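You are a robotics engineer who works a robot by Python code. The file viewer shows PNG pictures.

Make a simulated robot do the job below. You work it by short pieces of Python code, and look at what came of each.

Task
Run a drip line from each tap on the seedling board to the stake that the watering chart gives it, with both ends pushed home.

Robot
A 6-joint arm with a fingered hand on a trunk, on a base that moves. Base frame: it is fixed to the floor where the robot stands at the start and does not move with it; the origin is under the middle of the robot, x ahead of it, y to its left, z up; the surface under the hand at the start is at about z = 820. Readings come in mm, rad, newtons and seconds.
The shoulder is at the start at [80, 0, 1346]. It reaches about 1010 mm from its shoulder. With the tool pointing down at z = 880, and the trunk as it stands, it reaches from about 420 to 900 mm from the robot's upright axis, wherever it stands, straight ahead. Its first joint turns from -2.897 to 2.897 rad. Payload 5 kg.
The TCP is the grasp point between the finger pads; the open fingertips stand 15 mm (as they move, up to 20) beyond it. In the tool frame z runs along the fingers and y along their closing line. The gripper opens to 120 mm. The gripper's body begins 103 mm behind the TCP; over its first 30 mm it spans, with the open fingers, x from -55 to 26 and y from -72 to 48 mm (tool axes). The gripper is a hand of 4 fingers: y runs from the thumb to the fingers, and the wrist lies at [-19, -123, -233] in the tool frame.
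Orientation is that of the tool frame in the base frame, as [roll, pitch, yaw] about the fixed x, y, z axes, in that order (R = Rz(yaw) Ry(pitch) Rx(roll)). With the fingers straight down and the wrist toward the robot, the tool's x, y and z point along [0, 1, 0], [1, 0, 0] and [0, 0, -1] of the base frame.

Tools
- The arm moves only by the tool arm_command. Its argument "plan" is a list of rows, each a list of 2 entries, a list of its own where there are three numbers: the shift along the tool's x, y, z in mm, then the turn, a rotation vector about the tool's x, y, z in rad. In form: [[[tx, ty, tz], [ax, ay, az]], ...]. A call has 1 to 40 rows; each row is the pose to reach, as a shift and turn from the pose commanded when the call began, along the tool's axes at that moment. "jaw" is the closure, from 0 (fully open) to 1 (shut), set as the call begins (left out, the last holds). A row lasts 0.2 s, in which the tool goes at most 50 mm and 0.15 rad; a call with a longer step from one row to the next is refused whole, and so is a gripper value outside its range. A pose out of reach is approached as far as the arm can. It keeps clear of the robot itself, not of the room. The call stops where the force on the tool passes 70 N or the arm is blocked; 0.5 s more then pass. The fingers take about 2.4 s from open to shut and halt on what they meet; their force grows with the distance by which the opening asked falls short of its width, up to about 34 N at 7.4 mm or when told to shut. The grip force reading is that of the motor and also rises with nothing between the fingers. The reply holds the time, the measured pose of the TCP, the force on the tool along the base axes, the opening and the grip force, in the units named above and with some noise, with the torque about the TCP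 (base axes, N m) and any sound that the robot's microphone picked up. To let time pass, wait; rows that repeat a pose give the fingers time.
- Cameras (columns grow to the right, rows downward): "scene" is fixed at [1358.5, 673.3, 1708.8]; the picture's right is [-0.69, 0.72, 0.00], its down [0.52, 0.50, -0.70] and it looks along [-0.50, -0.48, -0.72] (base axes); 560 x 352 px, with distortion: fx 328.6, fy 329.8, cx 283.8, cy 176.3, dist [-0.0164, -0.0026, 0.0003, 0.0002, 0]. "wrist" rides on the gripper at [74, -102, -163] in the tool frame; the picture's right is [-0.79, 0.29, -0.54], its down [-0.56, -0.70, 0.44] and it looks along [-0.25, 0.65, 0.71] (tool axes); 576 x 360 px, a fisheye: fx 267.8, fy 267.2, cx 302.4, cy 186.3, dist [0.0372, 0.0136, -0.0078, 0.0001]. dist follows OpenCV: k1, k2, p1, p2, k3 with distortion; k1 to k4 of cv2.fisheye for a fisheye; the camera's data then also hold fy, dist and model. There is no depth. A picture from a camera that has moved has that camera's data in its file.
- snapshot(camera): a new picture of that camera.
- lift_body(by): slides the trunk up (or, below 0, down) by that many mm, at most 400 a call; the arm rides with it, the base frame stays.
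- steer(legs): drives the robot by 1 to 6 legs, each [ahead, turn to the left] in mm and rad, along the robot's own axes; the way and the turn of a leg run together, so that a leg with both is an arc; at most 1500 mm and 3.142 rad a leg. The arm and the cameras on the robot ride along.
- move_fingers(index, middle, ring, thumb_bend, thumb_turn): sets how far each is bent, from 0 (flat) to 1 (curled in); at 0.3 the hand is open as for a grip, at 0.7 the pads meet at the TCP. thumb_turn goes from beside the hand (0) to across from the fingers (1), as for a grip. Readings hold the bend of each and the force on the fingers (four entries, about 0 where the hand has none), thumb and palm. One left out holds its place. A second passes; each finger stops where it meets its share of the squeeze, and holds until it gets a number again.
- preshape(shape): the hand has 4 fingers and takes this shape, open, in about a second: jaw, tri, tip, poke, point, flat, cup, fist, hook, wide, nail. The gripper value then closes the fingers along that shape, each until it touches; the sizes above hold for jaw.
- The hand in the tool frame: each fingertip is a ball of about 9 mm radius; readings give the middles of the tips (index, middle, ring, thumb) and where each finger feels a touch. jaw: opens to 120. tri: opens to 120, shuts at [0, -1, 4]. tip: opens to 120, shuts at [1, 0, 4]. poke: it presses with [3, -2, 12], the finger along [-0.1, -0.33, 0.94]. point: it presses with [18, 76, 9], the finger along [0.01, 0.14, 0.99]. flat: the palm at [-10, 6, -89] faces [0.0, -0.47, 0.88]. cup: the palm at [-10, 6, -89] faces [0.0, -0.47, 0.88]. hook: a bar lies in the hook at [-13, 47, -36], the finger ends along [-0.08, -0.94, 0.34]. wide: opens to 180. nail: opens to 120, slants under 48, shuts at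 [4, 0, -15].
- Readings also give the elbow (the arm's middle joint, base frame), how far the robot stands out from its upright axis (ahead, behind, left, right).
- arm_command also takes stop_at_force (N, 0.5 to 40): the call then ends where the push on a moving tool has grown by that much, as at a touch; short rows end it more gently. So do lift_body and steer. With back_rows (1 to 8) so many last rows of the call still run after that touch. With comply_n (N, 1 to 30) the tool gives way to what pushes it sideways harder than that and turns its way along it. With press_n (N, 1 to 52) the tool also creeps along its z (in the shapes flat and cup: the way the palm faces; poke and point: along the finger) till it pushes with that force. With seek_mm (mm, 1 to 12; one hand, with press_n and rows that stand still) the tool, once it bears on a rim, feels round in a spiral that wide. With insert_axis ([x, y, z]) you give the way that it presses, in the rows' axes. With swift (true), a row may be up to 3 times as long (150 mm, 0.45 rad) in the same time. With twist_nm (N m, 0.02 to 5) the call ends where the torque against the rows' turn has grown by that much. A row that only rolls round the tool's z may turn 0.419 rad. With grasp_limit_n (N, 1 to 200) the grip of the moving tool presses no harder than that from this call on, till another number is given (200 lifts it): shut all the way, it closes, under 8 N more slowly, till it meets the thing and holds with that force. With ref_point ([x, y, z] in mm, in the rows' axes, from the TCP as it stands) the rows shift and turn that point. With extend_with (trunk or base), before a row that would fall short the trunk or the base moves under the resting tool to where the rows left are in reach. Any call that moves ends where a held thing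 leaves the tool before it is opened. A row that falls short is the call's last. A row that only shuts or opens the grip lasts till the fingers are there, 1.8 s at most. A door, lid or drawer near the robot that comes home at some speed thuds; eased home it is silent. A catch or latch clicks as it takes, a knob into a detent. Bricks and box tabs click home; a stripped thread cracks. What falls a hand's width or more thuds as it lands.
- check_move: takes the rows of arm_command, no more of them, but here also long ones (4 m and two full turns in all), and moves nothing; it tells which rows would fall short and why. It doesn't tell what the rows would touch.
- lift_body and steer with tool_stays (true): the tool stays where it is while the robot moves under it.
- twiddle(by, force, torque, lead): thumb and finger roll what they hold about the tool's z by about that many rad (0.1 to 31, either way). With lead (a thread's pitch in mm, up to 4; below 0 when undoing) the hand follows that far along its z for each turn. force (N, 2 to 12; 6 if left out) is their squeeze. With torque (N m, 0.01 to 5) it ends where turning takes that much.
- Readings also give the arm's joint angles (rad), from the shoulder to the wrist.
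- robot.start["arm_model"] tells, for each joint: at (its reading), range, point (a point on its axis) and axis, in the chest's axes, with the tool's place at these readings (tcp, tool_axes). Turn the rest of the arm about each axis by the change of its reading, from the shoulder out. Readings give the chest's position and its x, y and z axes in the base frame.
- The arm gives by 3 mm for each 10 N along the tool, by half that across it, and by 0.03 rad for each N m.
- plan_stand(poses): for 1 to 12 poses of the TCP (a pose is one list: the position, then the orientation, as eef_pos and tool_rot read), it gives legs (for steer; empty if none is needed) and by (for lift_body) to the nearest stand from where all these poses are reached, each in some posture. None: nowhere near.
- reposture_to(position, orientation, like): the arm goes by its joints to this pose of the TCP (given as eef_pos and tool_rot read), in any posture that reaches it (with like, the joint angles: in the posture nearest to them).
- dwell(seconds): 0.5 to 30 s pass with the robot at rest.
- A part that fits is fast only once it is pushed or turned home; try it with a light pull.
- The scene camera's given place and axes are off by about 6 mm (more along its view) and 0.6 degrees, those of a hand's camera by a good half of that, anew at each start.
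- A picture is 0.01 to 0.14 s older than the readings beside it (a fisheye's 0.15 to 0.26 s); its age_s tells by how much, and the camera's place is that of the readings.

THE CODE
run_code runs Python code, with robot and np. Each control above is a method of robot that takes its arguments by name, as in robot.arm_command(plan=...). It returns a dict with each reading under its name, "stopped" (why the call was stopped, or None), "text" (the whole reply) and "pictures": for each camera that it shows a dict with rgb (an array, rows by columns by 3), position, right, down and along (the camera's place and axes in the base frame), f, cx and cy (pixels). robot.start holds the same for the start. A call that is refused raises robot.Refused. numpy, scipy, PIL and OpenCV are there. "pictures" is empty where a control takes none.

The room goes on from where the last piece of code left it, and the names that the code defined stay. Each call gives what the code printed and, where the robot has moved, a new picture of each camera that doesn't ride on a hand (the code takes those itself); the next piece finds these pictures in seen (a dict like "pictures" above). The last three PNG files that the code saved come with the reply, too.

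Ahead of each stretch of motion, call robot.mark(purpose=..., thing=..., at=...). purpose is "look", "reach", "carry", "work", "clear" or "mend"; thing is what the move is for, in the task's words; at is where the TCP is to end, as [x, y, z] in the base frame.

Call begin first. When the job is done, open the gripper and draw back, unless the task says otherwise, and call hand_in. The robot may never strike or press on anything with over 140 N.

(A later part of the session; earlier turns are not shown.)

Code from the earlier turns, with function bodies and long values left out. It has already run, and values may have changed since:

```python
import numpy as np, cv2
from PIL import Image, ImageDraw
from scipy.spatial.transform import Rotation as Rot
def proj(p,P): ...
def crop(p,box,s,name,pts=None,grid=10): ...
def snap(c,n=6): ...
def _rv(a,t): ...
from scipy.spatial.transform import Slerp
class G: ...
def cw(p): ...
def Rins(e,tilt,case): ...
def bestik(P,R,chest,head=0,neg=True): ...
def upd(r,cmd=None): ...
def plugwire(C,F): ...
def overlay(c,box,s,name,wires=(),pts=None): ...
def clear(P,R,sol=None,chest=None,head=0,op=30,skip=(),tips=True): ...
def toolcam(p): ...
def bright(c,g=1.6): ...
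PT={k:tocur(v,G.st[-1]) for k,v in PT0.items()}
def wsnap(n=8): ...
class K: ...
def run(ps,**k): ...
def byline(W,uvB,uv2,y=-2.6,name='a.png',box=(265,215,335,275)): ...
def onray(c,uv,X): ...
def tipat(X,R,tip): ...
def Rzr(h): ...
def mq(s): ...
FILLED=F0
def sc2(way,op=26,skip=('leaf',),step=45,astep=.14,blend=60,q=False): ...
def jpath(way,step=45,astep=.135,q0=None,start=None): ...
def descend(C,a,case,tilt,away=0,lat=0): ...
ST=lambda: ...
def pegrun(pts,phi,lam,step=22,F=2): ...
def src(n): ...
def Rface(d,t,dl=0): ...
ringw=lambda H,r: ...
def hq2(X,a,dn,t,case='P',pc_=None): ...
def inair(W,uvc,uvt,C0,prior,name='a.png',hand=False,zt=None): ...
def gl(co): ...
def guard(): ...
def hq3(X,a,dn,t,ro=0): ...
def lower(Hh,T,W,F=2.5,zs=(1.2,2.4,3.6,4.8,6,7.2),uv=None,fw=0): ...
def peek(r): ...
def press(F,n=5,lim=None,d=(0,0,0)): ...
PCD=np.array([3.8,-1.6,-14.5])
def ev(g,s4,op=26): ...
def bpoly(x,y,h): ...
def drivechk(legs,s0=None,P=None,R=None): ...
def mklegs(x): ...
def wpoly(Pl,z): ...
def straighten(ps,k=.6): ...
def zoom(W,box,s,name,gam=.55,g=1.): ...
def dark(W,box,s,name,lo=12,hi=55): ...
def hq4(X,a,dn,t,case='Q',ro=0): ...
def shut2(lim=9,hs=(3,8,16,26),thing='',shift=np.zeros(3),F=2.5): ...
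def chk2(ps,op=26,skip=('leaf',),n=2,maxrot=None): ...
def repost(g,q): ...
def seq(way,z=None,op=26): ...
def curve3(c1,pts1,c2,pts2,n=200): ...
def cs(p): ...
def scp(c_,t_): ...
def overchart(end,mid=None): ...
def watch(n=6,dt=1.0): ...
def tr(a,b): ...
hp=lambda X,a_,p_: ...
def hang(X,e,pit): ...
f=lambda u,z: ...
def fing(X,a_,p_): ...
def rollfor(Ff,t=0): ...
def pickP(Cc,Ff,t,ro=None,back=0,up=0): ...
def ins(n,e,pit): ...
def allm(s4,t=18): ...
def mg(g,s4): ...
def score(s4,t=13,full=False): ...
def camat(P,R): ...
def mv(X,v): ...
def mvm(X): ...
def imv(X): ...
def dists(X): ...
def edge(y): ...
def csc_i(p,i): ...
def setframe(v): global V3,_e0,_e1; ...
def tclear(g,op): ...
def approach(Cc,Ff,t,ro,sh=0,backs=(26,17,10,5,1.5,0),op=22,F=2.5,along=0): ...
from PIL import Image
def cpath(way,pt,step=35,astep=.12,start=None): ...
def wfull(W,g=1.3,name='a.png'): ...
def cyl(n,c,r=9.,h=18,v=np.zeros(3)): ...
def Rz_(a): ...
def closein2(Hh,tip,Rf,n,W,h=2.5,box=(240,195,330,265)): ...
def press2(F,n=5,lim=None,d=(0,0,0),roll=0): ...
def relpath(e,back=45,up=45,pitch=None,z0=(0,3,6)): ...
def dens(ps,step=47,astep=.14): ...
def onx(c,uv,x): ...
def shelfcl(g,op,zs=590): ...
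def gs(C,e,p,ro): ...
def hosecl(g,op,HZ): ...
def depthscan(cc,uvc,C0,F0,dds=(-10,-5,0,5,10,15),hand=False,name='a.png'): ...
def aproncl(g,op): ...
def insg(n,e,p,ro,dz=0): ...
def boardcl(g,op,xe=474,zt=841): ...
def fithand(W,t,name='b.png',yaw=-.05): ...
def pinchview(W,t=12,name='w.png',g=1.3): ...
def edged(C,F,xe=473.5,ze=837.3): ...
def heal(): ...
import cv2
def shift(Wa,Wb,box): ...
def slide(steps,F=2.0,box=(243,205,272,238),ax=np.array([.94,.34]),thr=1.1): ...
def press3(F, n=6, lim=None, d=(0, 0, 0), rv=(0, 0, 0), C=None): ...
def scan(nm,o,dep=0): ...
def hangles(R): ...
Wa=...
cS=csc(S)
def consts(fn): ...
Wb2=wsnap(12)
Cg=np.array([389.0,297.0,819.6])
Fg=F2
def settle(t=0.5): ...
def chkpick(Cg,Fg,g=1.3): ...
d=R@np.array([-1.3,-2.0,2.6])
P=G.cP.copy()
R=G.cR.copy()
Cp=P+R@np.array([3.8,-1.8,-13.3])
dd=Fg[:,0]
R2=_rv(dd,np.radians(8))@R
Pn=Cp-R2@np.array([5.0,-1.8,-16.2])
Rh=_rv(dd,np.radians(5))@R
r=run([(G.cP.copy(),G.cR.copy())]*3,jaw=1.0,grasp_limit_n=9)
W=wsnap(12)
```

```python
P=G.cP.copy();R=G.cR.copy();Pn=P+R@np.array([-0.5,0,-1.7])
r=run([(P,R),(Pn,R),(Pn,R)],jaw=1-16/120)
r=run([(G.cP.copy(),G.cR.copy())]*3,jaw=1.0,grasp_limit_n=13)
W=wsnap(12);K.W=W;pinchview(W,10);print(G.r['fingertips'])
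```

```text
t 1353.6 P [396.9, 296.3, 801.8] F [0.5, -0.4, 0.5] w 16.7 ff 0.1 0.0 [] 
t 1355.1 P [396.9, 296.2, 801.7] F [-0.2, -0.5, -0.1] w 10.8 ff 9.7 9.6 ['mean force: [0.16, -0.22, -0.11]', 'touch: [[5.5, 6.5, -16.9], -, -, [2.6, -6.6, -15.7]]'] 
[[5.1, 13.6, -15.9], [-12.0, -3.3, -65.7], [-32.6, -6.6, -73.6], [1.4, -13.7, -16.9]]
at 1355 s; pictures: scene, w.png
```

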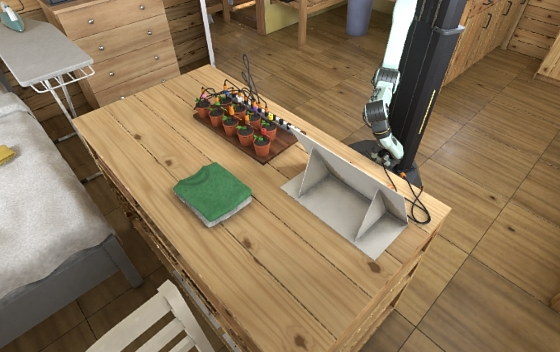

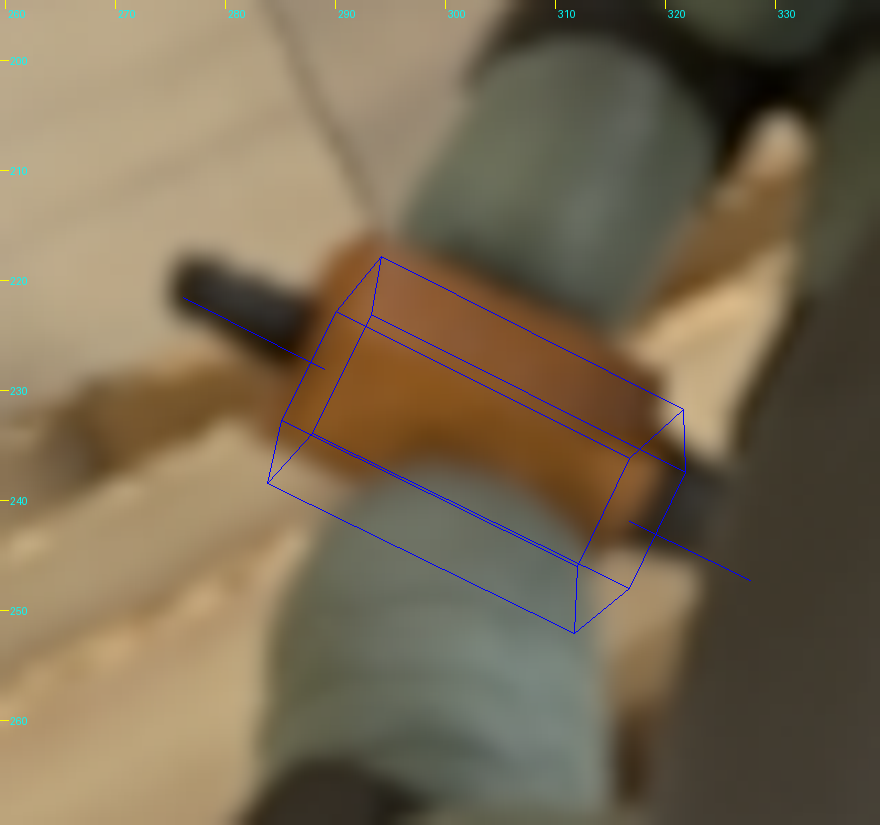

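```python
def topview(c,x0,x1,y0,y1,z=824,s=2.5):
    ys=np.arange(y1,y0,-1/s);xs=np.arange(x1,x0,-1/s);Y,X=np.meshgrid(ys,xs)
    U=proj(c,np.c_[X.ravel(),Y.ravel(),np.full(X.size,z)]).reshape(X.shape+(2,)).astype('float32')
    im=cv2.remap(np.clip(c['rgb'],0,255).astype('uint8'),U[...,0],U[...,1],cv2.INTER_CUBIC)
    im=Image.fromarray(im);d=ImageDraw.Draw(im)
    for x in range(int(np.ceil(x0/50)*50),x1,50): d.text((2,(x1-x)*s),str(x),fill=(0,0,255))
    for y in range(int(np.ceil(y0/50)*50),y1,50): d.text(((y1-y)*s,2),str(y),fill=(0,0,255))
    return im
ims=[topview(cc,370,620,150,620,s=2) for cc in (cw(Wa),cw(Wb2),cw(W),cS)]
Image.fromarray(np.vstack([np.hstack(ims[:2]),np.hstack(ims[2:])])).save('w.png')
```

```text
at 1355 s; pictures: w.png
```

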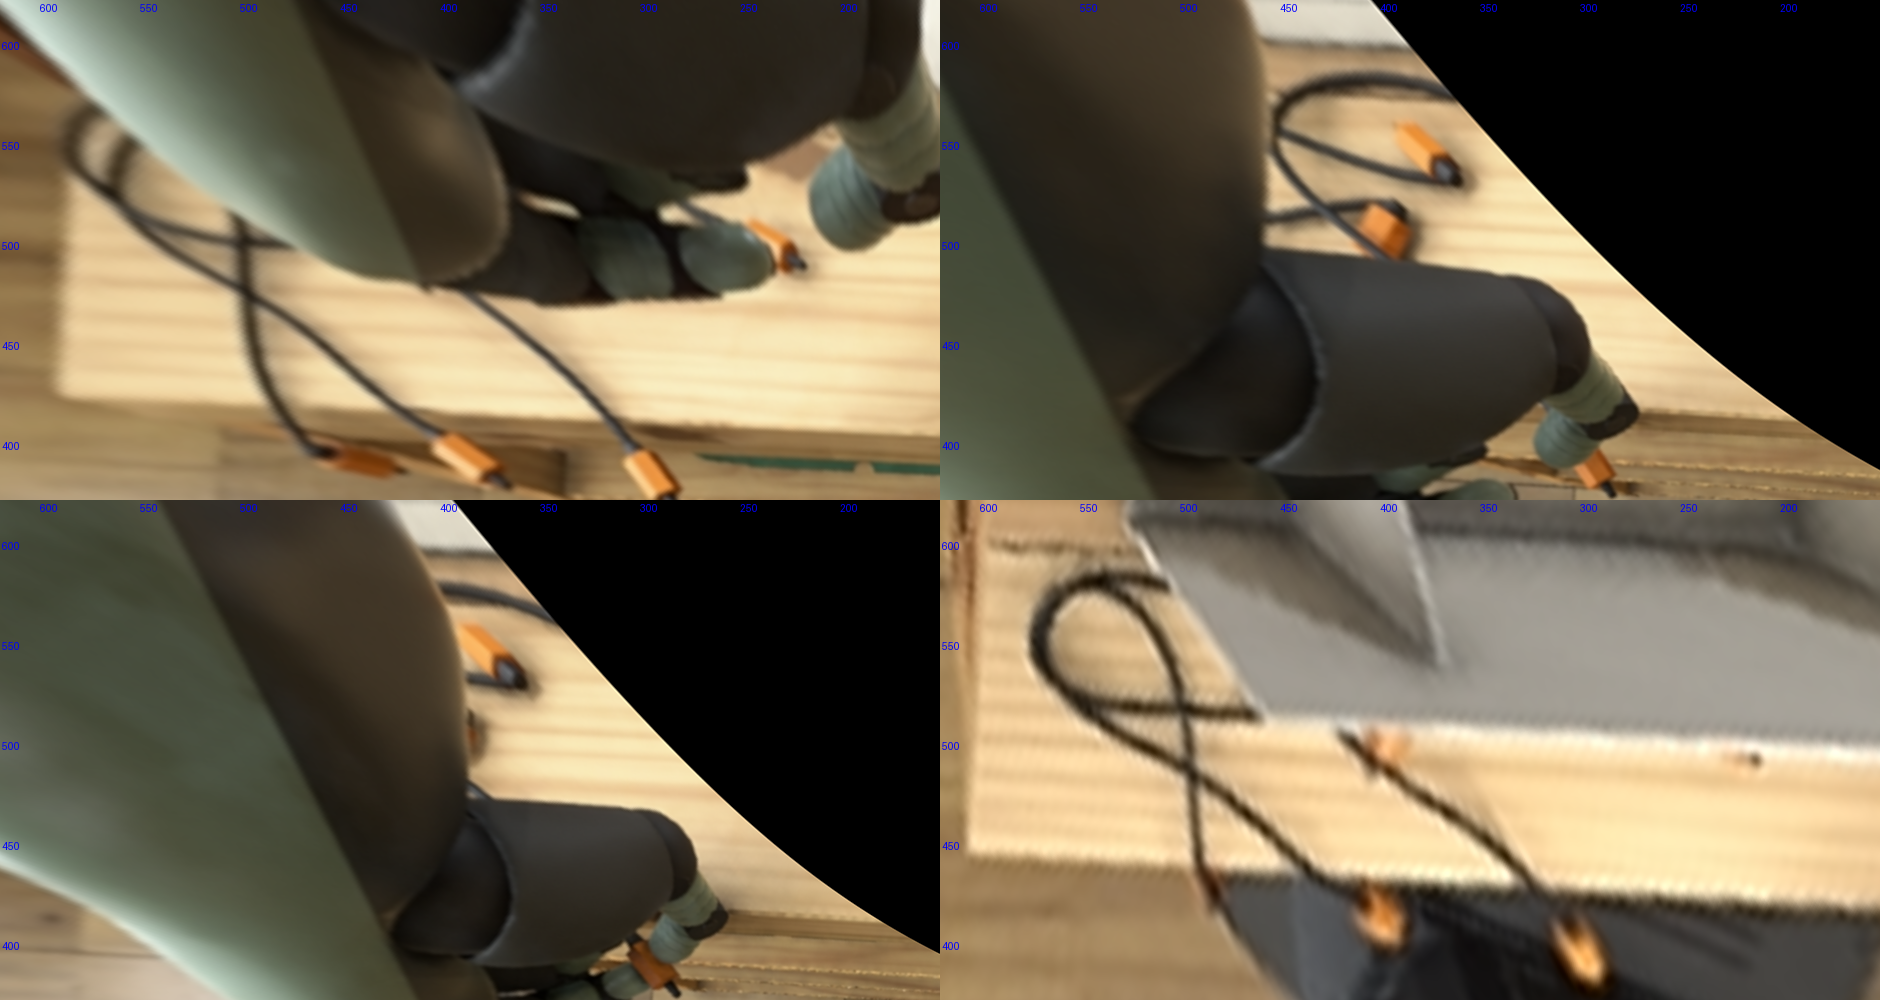

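```python
K.Ch=np.array([3.8,0.,-16.2]);print(FILLED)
for e in (-60,-45,-35,-25,-15):
    g=insg('t3',e,13,4);s=bestik(*g,G.chest,G.head)
    print(e,round(float(mq(s)),2),np.round(s[0],1),[x for x in clear(*g,s,G.chest,G.head,10,('t3',))][:4],'open',[x for x in clear(*g,s,G.chest,G.head,24,('t3',))][:1])
```

```text
{'green', 't9', 'brown', 'pink', 't8', 't4', 'orange', 't6', 'purple', 't5', 't7', 'blue'}
-60 0.38 [-0.2  0.1  0.   1.7 -0.5 -0.4 -0.9] [(2.6, 'labels', 'hand'), (10.8, 'pots', 'hand'), (13.5, 't1', 'hand'), (13.5, 't2', 'hand')] open [(-1.4, 'labels', 'hand')]
-45 0.36 [-0.1  0.1  0.   1.7  0.5 -0.4 -1.9] [(8.2, 't2', 'hand'), (10.2, 'labels', 'hand'), (16.4, 't1', 'hand'), (16.7, 'board', 'hand')] open [(5.4, 'labels', 'hand')]
-35 0.39 [ 0.   0.1  0.   1.7  1.  -0.6 -2.3] [(6.5, 't2', 'hand'), (12.3, 't4', 'hand'), (14.5, 'labels', 'hand'), (16.7, 'board', 'hand')] open [(7.4, 't2', 'hand')]
-25 0.44 [ 0.1  0.2  0.   1.6  1.2 -0.8 -2.5] [(5.9, 't2', 'hand'), (7.0, 't4', 'hand'), (16.5, 'board', 'hand'), (19.2, 'labels', 'hand')] open [(5.0, 't4', 'hand')]
-15 0.35 [ 0.2  0.2  0.   1.5  1.3 -1.  -2.7] [(0.4, 't4', 'hand'), (5.9, 't2', 'hand'), (16.4, 'board', 'hand'), (24.0, 'labels', 'hand')] open [(-1.1, 't4', 'hand')]
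at 1355 s; pictures: none, as the robot has not moved
```

```python
Rp=G.cR.copy();Rt=insg('t3',-30,13,4)[1];sl=Slerp([0,1],Rot.from_matrix([Rp,Rt]))
def wp(X,u): R=sl(u).as_matrix();return (np.array(X,float)-R@PCD,R)
way=[wp([398,290,860],.12),wp([412,255,950],.42),wp([440,130,1010],.68)]
print(seq(way,op=10))
ps=jpath(way,step=35);ok=chk2(ps,10)
if ok:
    robot.mark(purpose='carry',thing='drip line to tap 3',at=insg('t3',-30,13,4)[0].round().tolist())
    r=run(ps+[ps[-1]],jaw=1.0,grasp_limit_n=15)
    W=wsnap(10);K.W=W;pinchview(W,10);S=snap('scene',14);crop(S,(270,90,450,240),7,'s1.png');wfull(W)
```

```text
[(0.13, -1.9, -1.5, 175), (0.26, -1.7, -1.4, 205), (0.29, -1.5, -1.5, 203)]
turn 1.10 net 1.08 way 297 q7 -1.55..-1.40
rows 12 marg 0.13 maxdq 0.17 [(22.9, 'table', 'hand', 0), (165.5, 'chart', 'hand', 0)] ok
t 1358.2 P [454.2, 124.3, 1005.2] F [-0.5, 0.0, 0.3] w 9.3 ff 11.7 11.5 ['touch: [[5.0, 6.8, -16.4], -, -, [3.7, -7.8, -16.1]]']
at 1360 s; pictures: scene, w.png, s1.png, a.png
```

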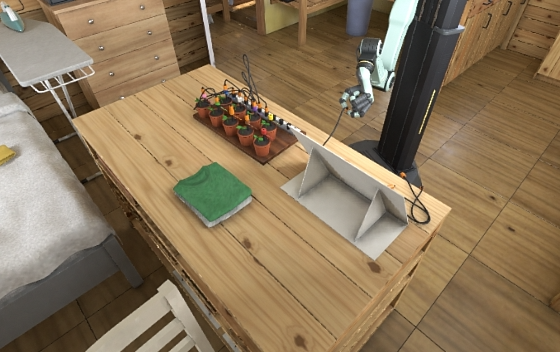

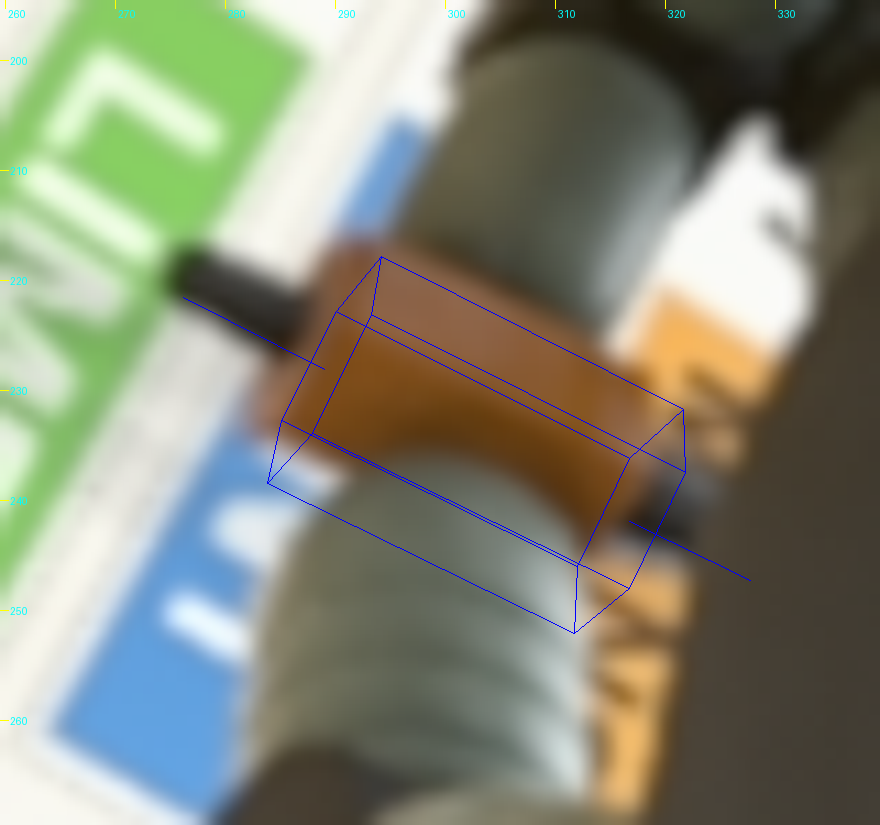

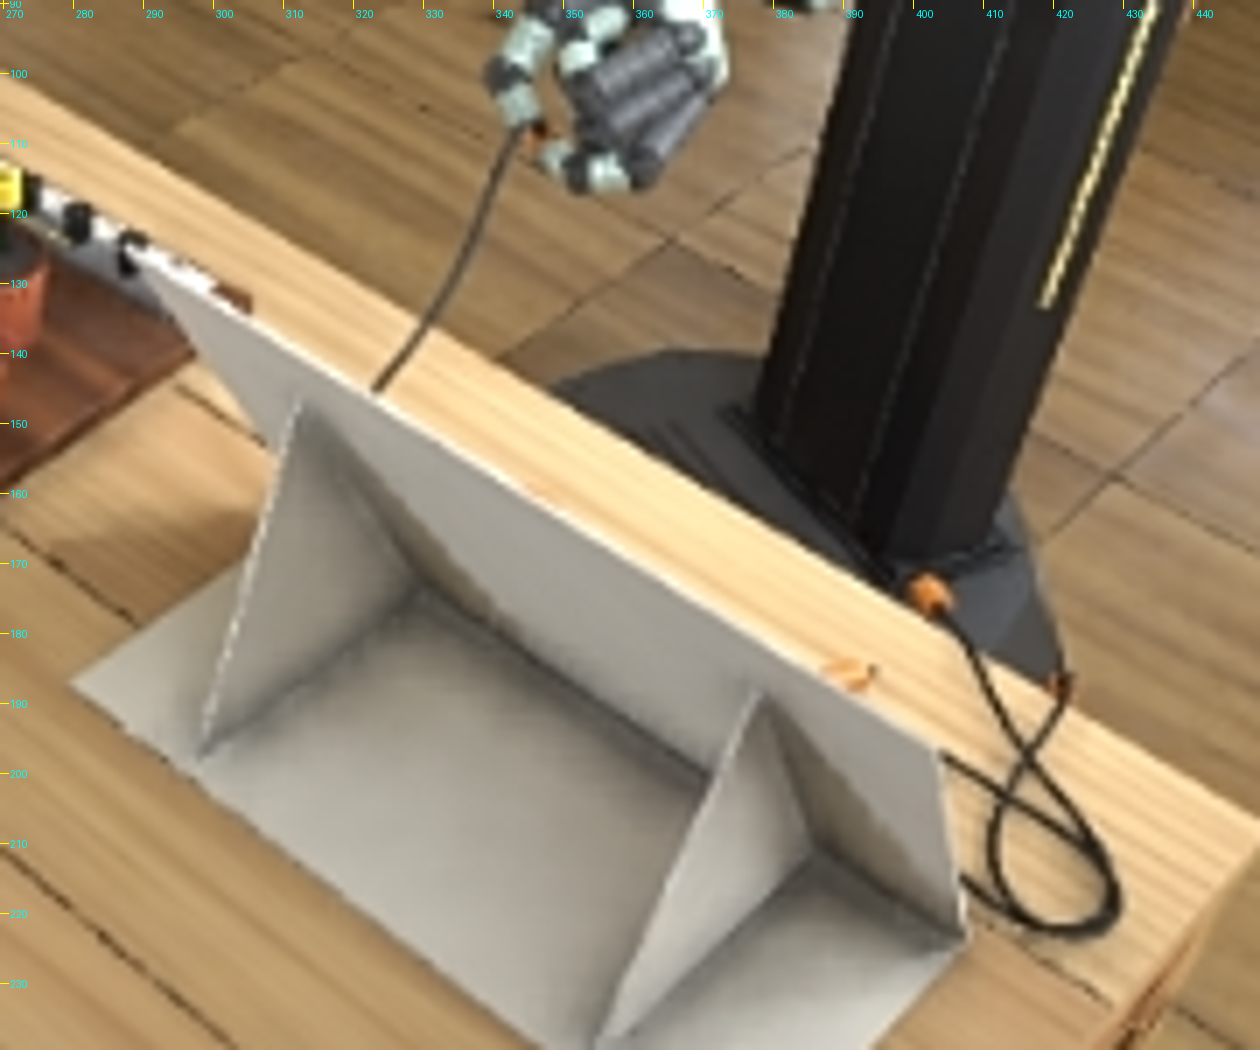

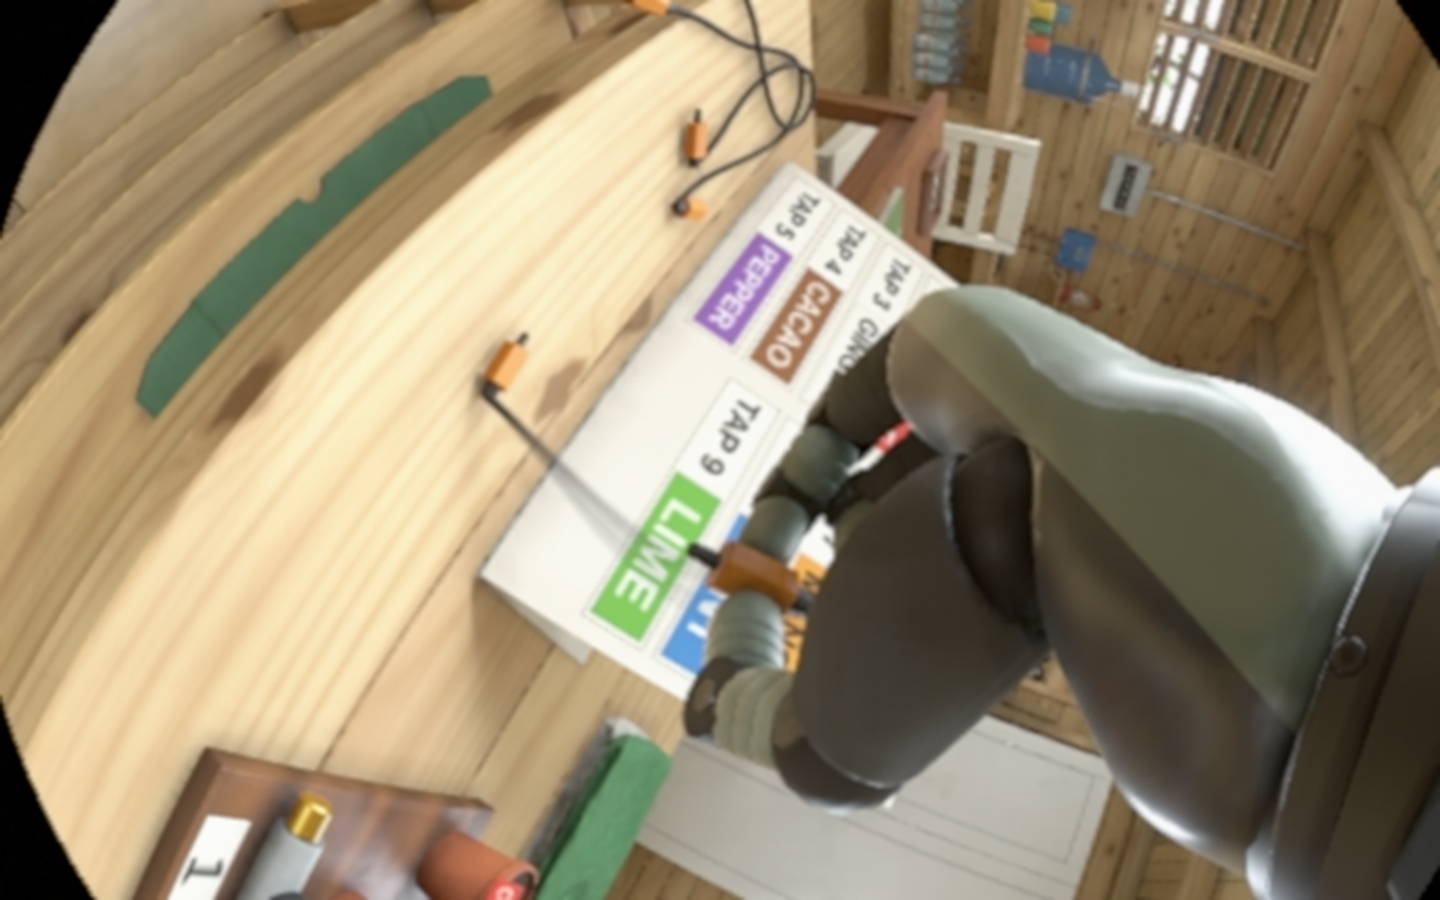

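```python
byline(W,(316.5,239.3),(274.3,218.7),y=-0.3,name=None)
Rt=insg('t3',-30,13,4)[1];sl=Slerp([0,1],Rot.from_matrix([G.cR,Rt]))
gpre=tipat(PT['t3']+[-4,2,20],Rt,K.tip)
way=[wp([465,-20,985],.45),wp([503,-140,945],.9),gpre]
print(seq(way,op=10))
ps=jpath(way,step=35);ok=chk2(ps,10)
if ok:
    r=run(ps+[ps[-1]]*2)
    W=wsnap(12);K.W=W;crop(bright(W,1.5),(230,180,340,270),9,'w.png');S=snap('scene',14);crop(S,(220,60,380,200),7,'s1.png');wfull(W)
    print(proj(cw(W),PT['t3']))
```

```text
C [  4.7  -0.3 -16.2] tilt 11.2 tip [ 24.9  -0.3 -12.2] len 33.0
[(0.34, -1.2, -1.8, 118), (0.36, -0.8, -2.1, 56), (0.41, -0.8, -2.3, 18)]
turn 0.52 net 0.51 way 342 q7 -2.33..-1.50
rows 12 marg 0.29 maxdq 0.11 [(18.1, 't4', 'hand', 11), (32.2, 't3', 'hand', 11)] ok
t 1363.8 P [536.9, -184.7, 920.2] F [0.1, -0.3, -0.1] w 9.3 ff 11.4 11.3 ['mean force: [0.22, 0.06, -0.17]', 'touch: [[4.4, 7.3, -16.3], -, -, [5.0, -6.4, -16.7]]'] 
[251.26 211.15]
at 1364 s; pictures: scene, w.png, s1.png, a.png
```

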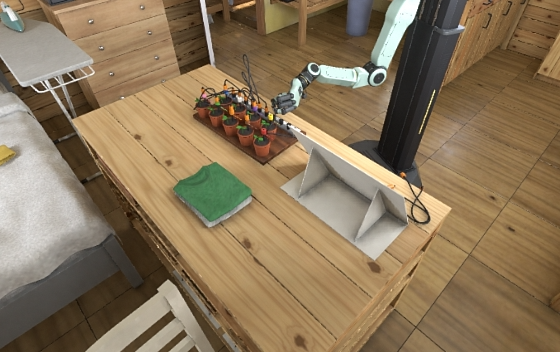

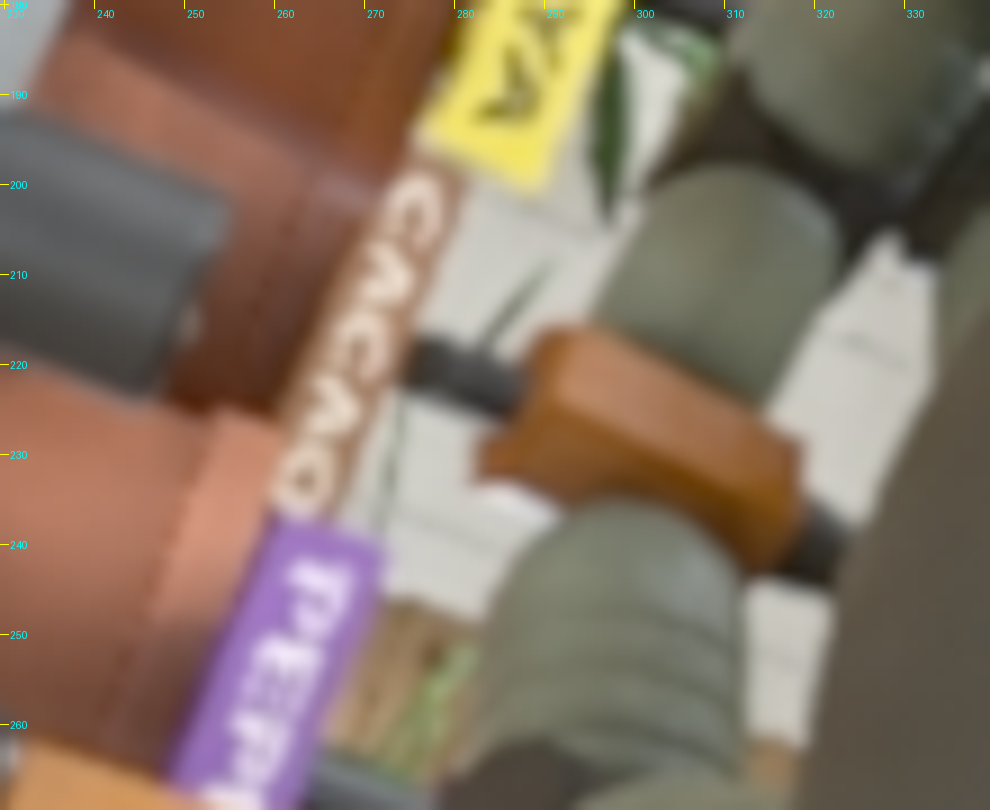

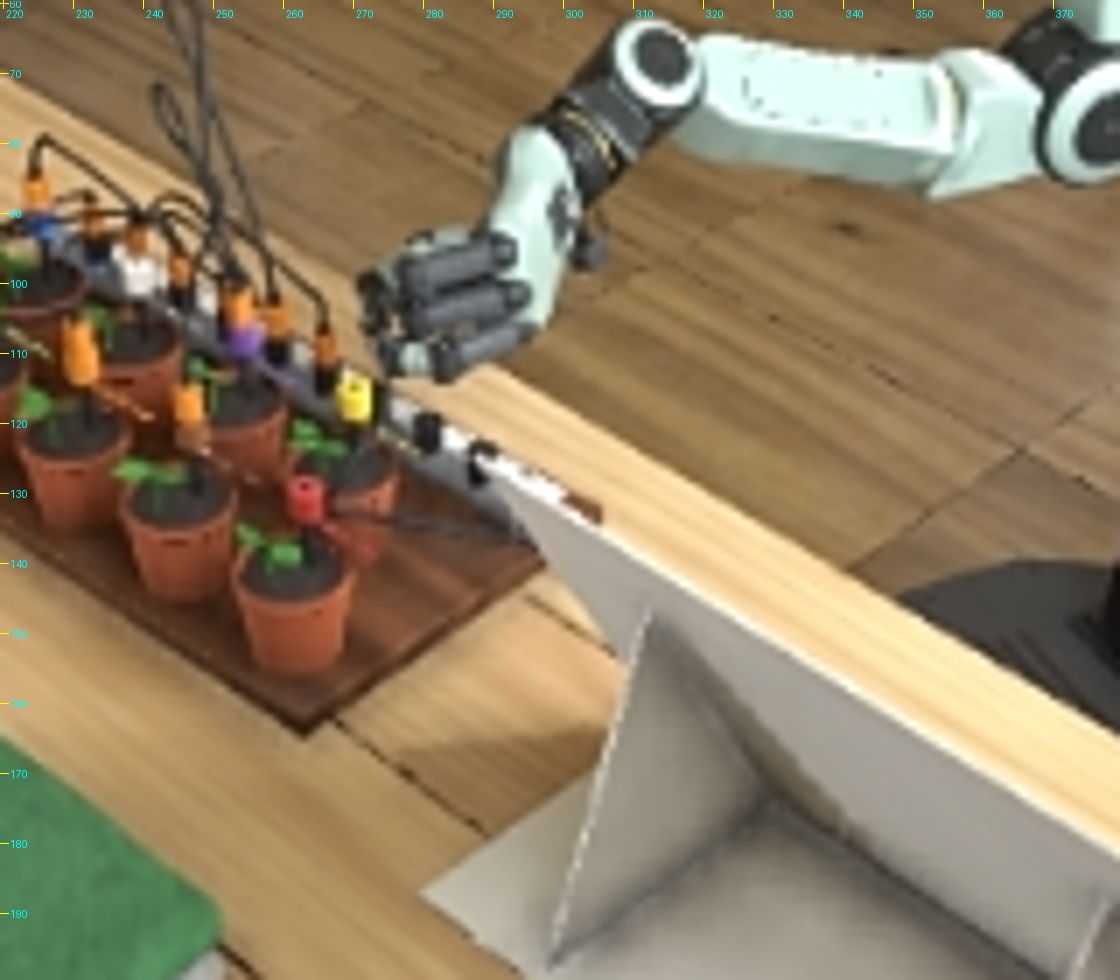

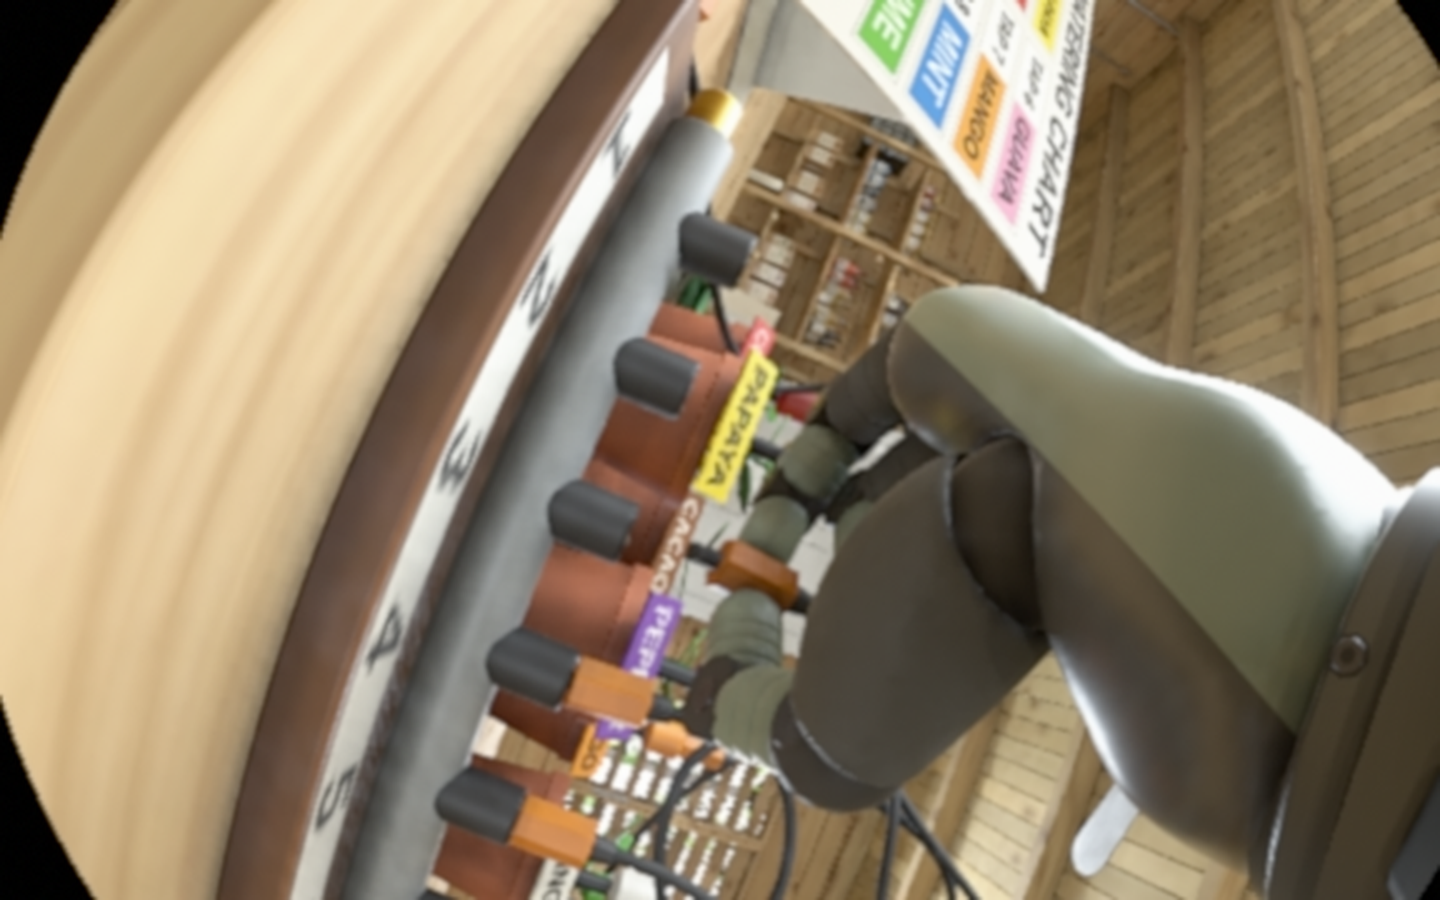

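```python
c=cw(W);v=np.array([.5,-.9,1.3])
overlay(cw(bright(W,1.8)),(190,80,320,350),5,'w.png',[cyl(n,c,9,20,v) for n in('t1','t2','t3','t4','t5')]+[np.array([[PT[n]+v,PT[n]+v+[0,0,22]] for n in('t4','t5')])])
byline(W,(316.6,238.7),(274.5,218.8),y=-0.3,name='a.png',box=(265,205,335,255))
print((W['R']@K.d).round(3))
```

```text
C [  5.1  -0.3 -16.6] tilt 12.6 tip [ 25.1  -0.3 -12.1] len 32.6
[ 0.02  0.06 -1.  ]
at 1364 s; pictures: w.png, a.png
```

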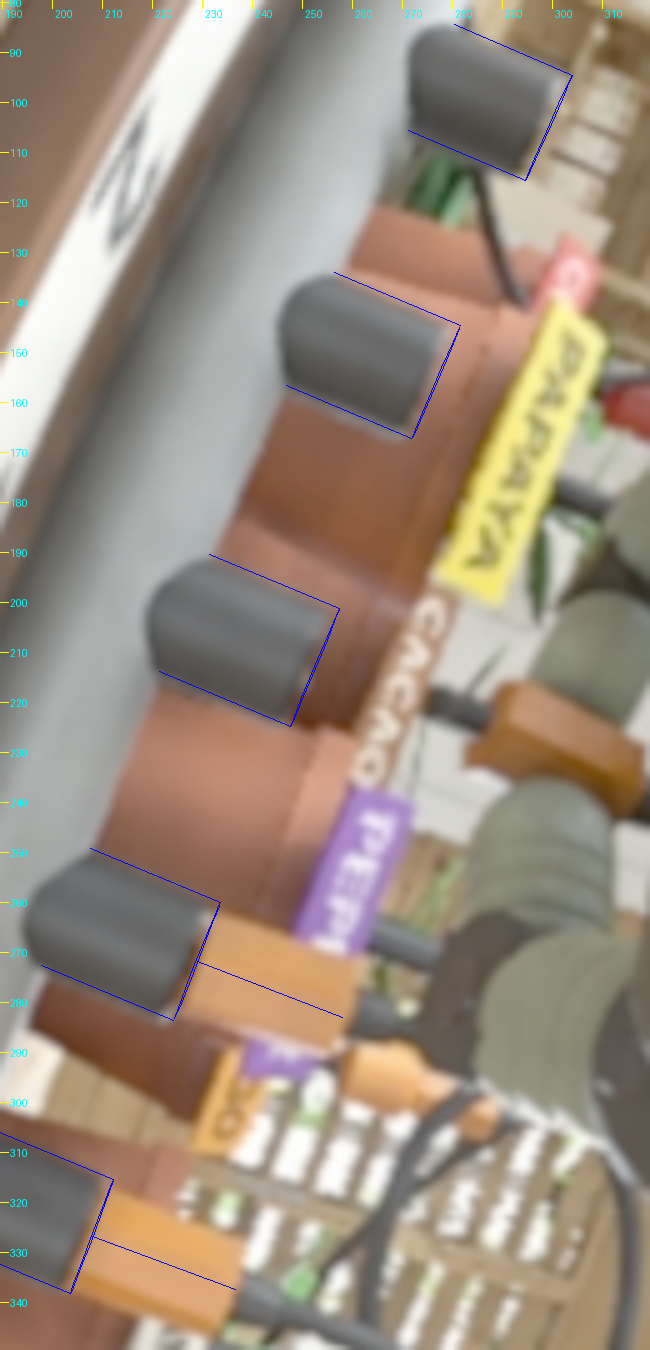

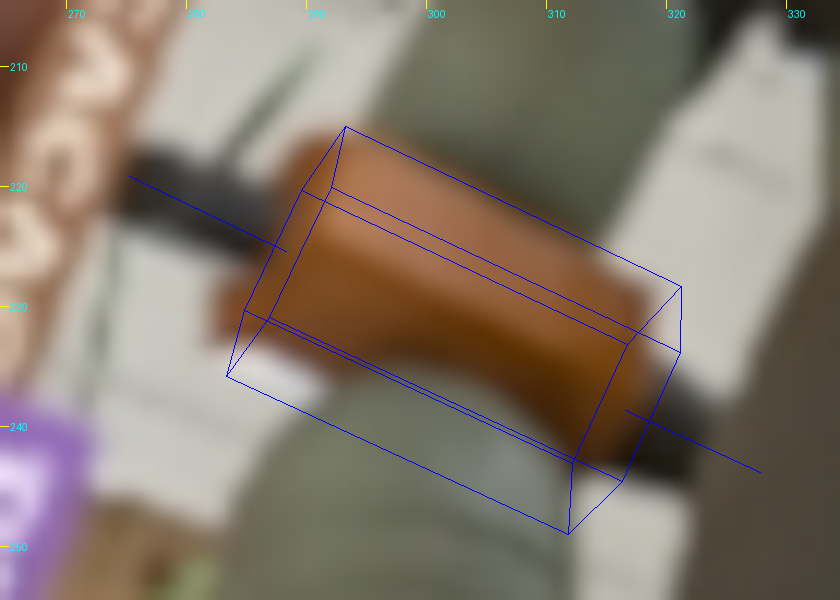

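```python
Hh=PT['t3']+[0.5,-0.4,-0.4];Rf=Rins(-30,13,'P')@Rz_(2)
W=closein2(Hh,K.tip,Rf,'t3',W,h=2.5)
print(proj(toolcam(W),K.tip).round(1))
```

```text
rows 3 margin 0.62 maxdq 0.04 elbow zmin 924 qend [ 0.07  0.15  0.    1.68  1.01 -0.74 -2.38]
  clear [(8.9, 't4', 'hand', 1), (19.0, 't2', 'hand', 1), (20.2, 'labels', 'hand', 1)]
t 1364.6 P [542.1, -184.1, 904.9] F [-0.4, 0.8, -0.2] w 9.3 ff 11.4 11.3 ['touch: [[5.6, 7.0, -15.9], -, -, [4.0, -6.9, -15.4]]'] 
pred hole [271.6 220. ]
[276.  219.5]
at 1365 s; pictures: scene, w.png
```

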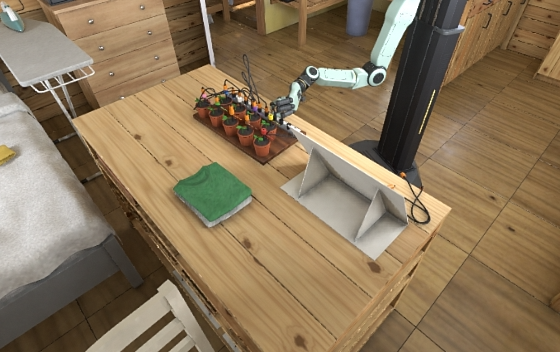

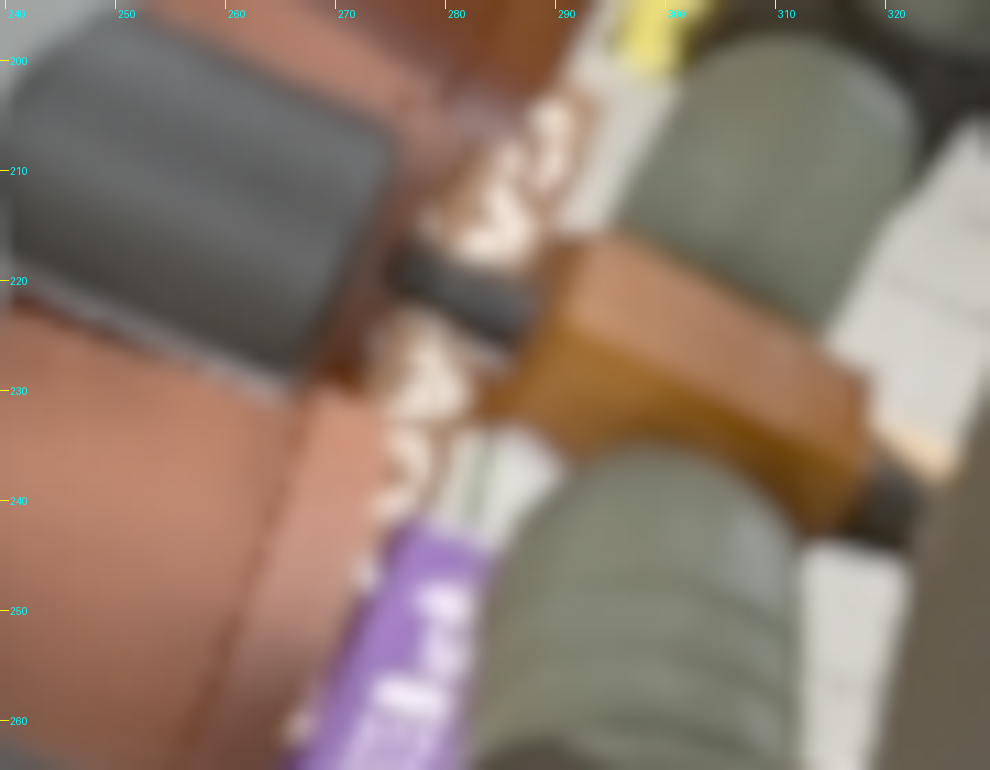

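```python
c=cw(W);H1=onray(c,(271.2,219),Hh);T=onray(c,(275,218.7),W['P']+W['R']@K.tip);print(H1,T)
W=lower(H1,T,W,F=2.5,zs=(0.3,1.5,2.7,3.9,5.1,6.3,7.5))
```

```text
[ 525.94 -175.79  880.06] [ 528.29 -174.48  882.49]
lat -1.3 fwd -2.4
t 1366.1 P [543.2, -185.5, 904.1] F [1.2, 0.1, 0.8] w 9.3 ff 11.6 11.3 ['touch: [[4.9, 7.0, -15.9], -, -, [4.0, -7.6, -16.0]]'] stopped in row 5: the force on the tool changed by as much as was aske
depth -0.2 [[4.9, 7.0, -15.9], None, None, [4.0, -7.6, -16.0]]
at 1366 s; pictures: scene, w.png
```

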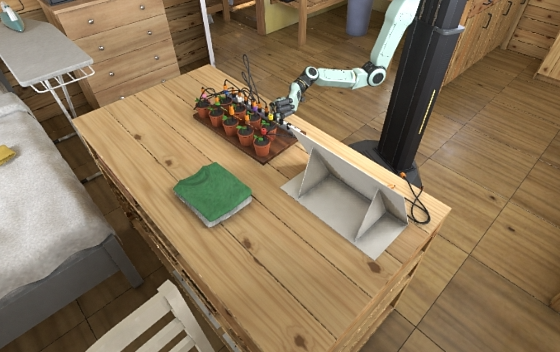

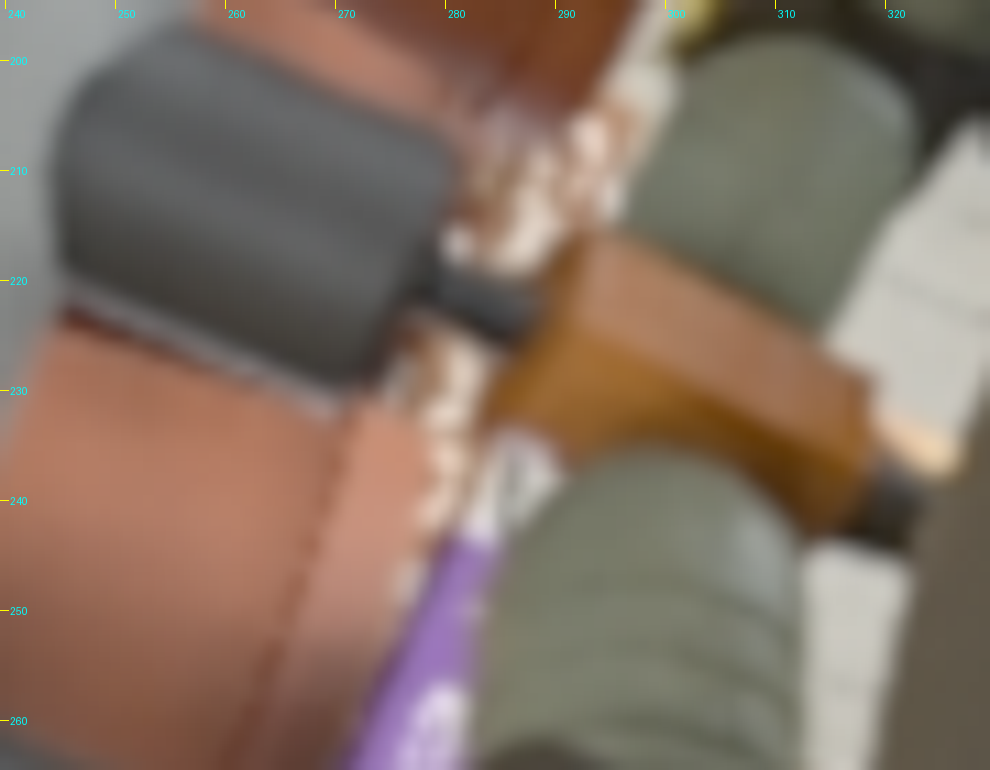

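```python
W=press2(2.5,7,None,d=-K.v*2.2)
```

```text
t 1367.7 P [540.5, -186.4, 902.6] F [2.4, 0.8, 3.4] w 9.2 ff 12.8 10.5 ['mean force: [2.44, 0.67, 2.84]', 'touch: [[5.1, 7.3, -16.4], -, -, [3.3, -7.1, -15.8]]'] 
depth -0.5 [[5.1, 7.3, -16.4], None, None, [3.3, -7.1, -15.8]]
at 1368 s; pictures: scene, w.png
```

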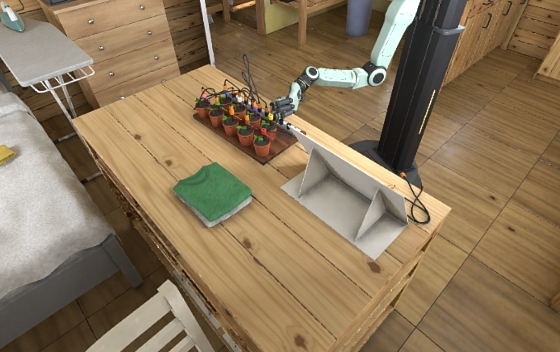

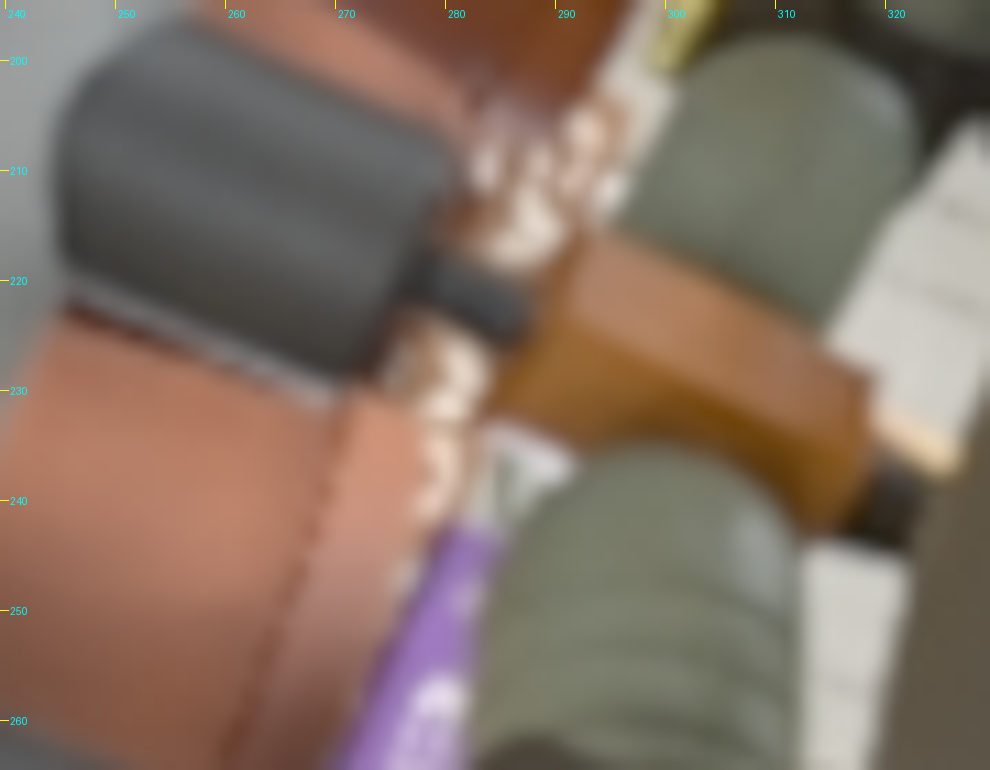

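```python
W=press2(2.5,8,None,d=K.v*4.0+K.lat*0.2);print(K.v)
```

```text
t 1369.5 P [543.9, -186.3, 903.1] F [0.4, -0.1, 2.3] w 9.2 ff 11.8 12.1 ['mean force: [0.13, -0.34, 2.12]', 'touch: [[4.9, 7.4, -15.8], -, -, [3.9, -7.3, -16.0]]'] 
depth -0.1 [[4.9, 7.4, -15.8], None, None, [3.9, -7.3, -16.0]]
[1.   0.03 0.  ]
at 1370 s; pictures: scene, w.png
```

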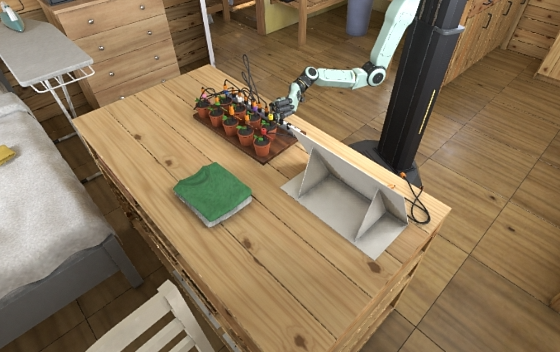

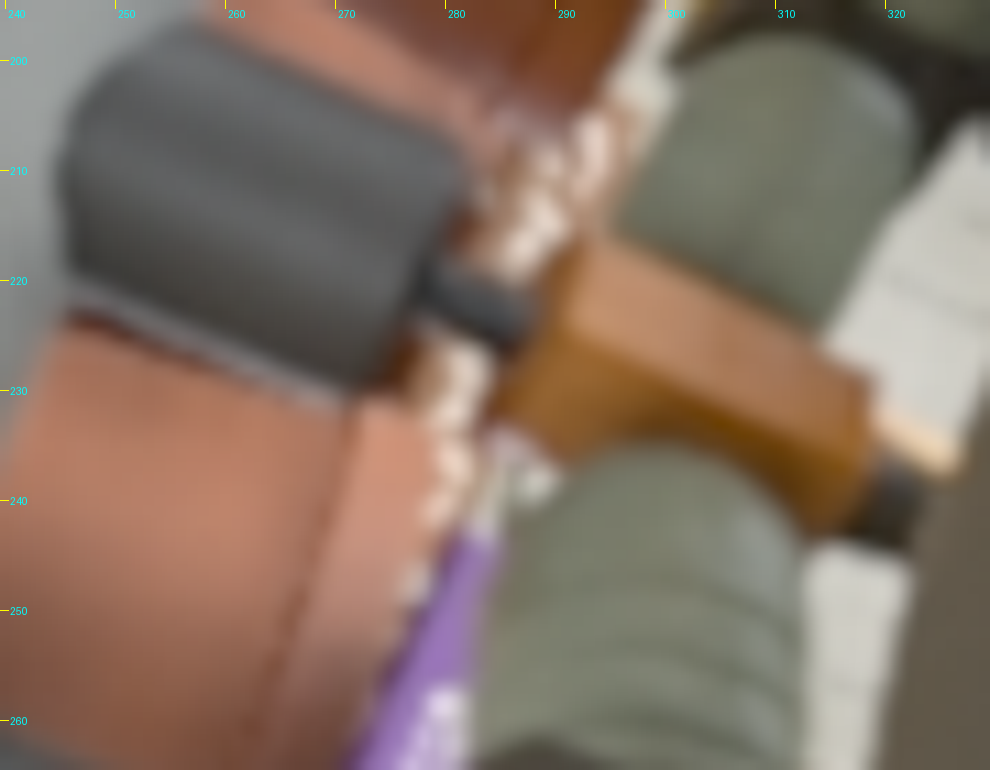

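```python
W=press2(7,7,None,d=K.v*0.5)
```

```text
t 1371.1 P [545.7, -186.0, 901.4] F [-0.3, -0.7, 6.9] w 9.3 ff 11.6 13.3 ['mean force: [-0.17, -0.81, 5.77]', 'touch: [[5.3, 7.1, -15.6], -, -, [3.9, -7.3, -15.6]]'] 
depth 1.2 [[5.3, 7.1, -15.6], None, None, [3.9, -7.3, -15.6]]
at 1371 s; pictures: scene, w.png
```

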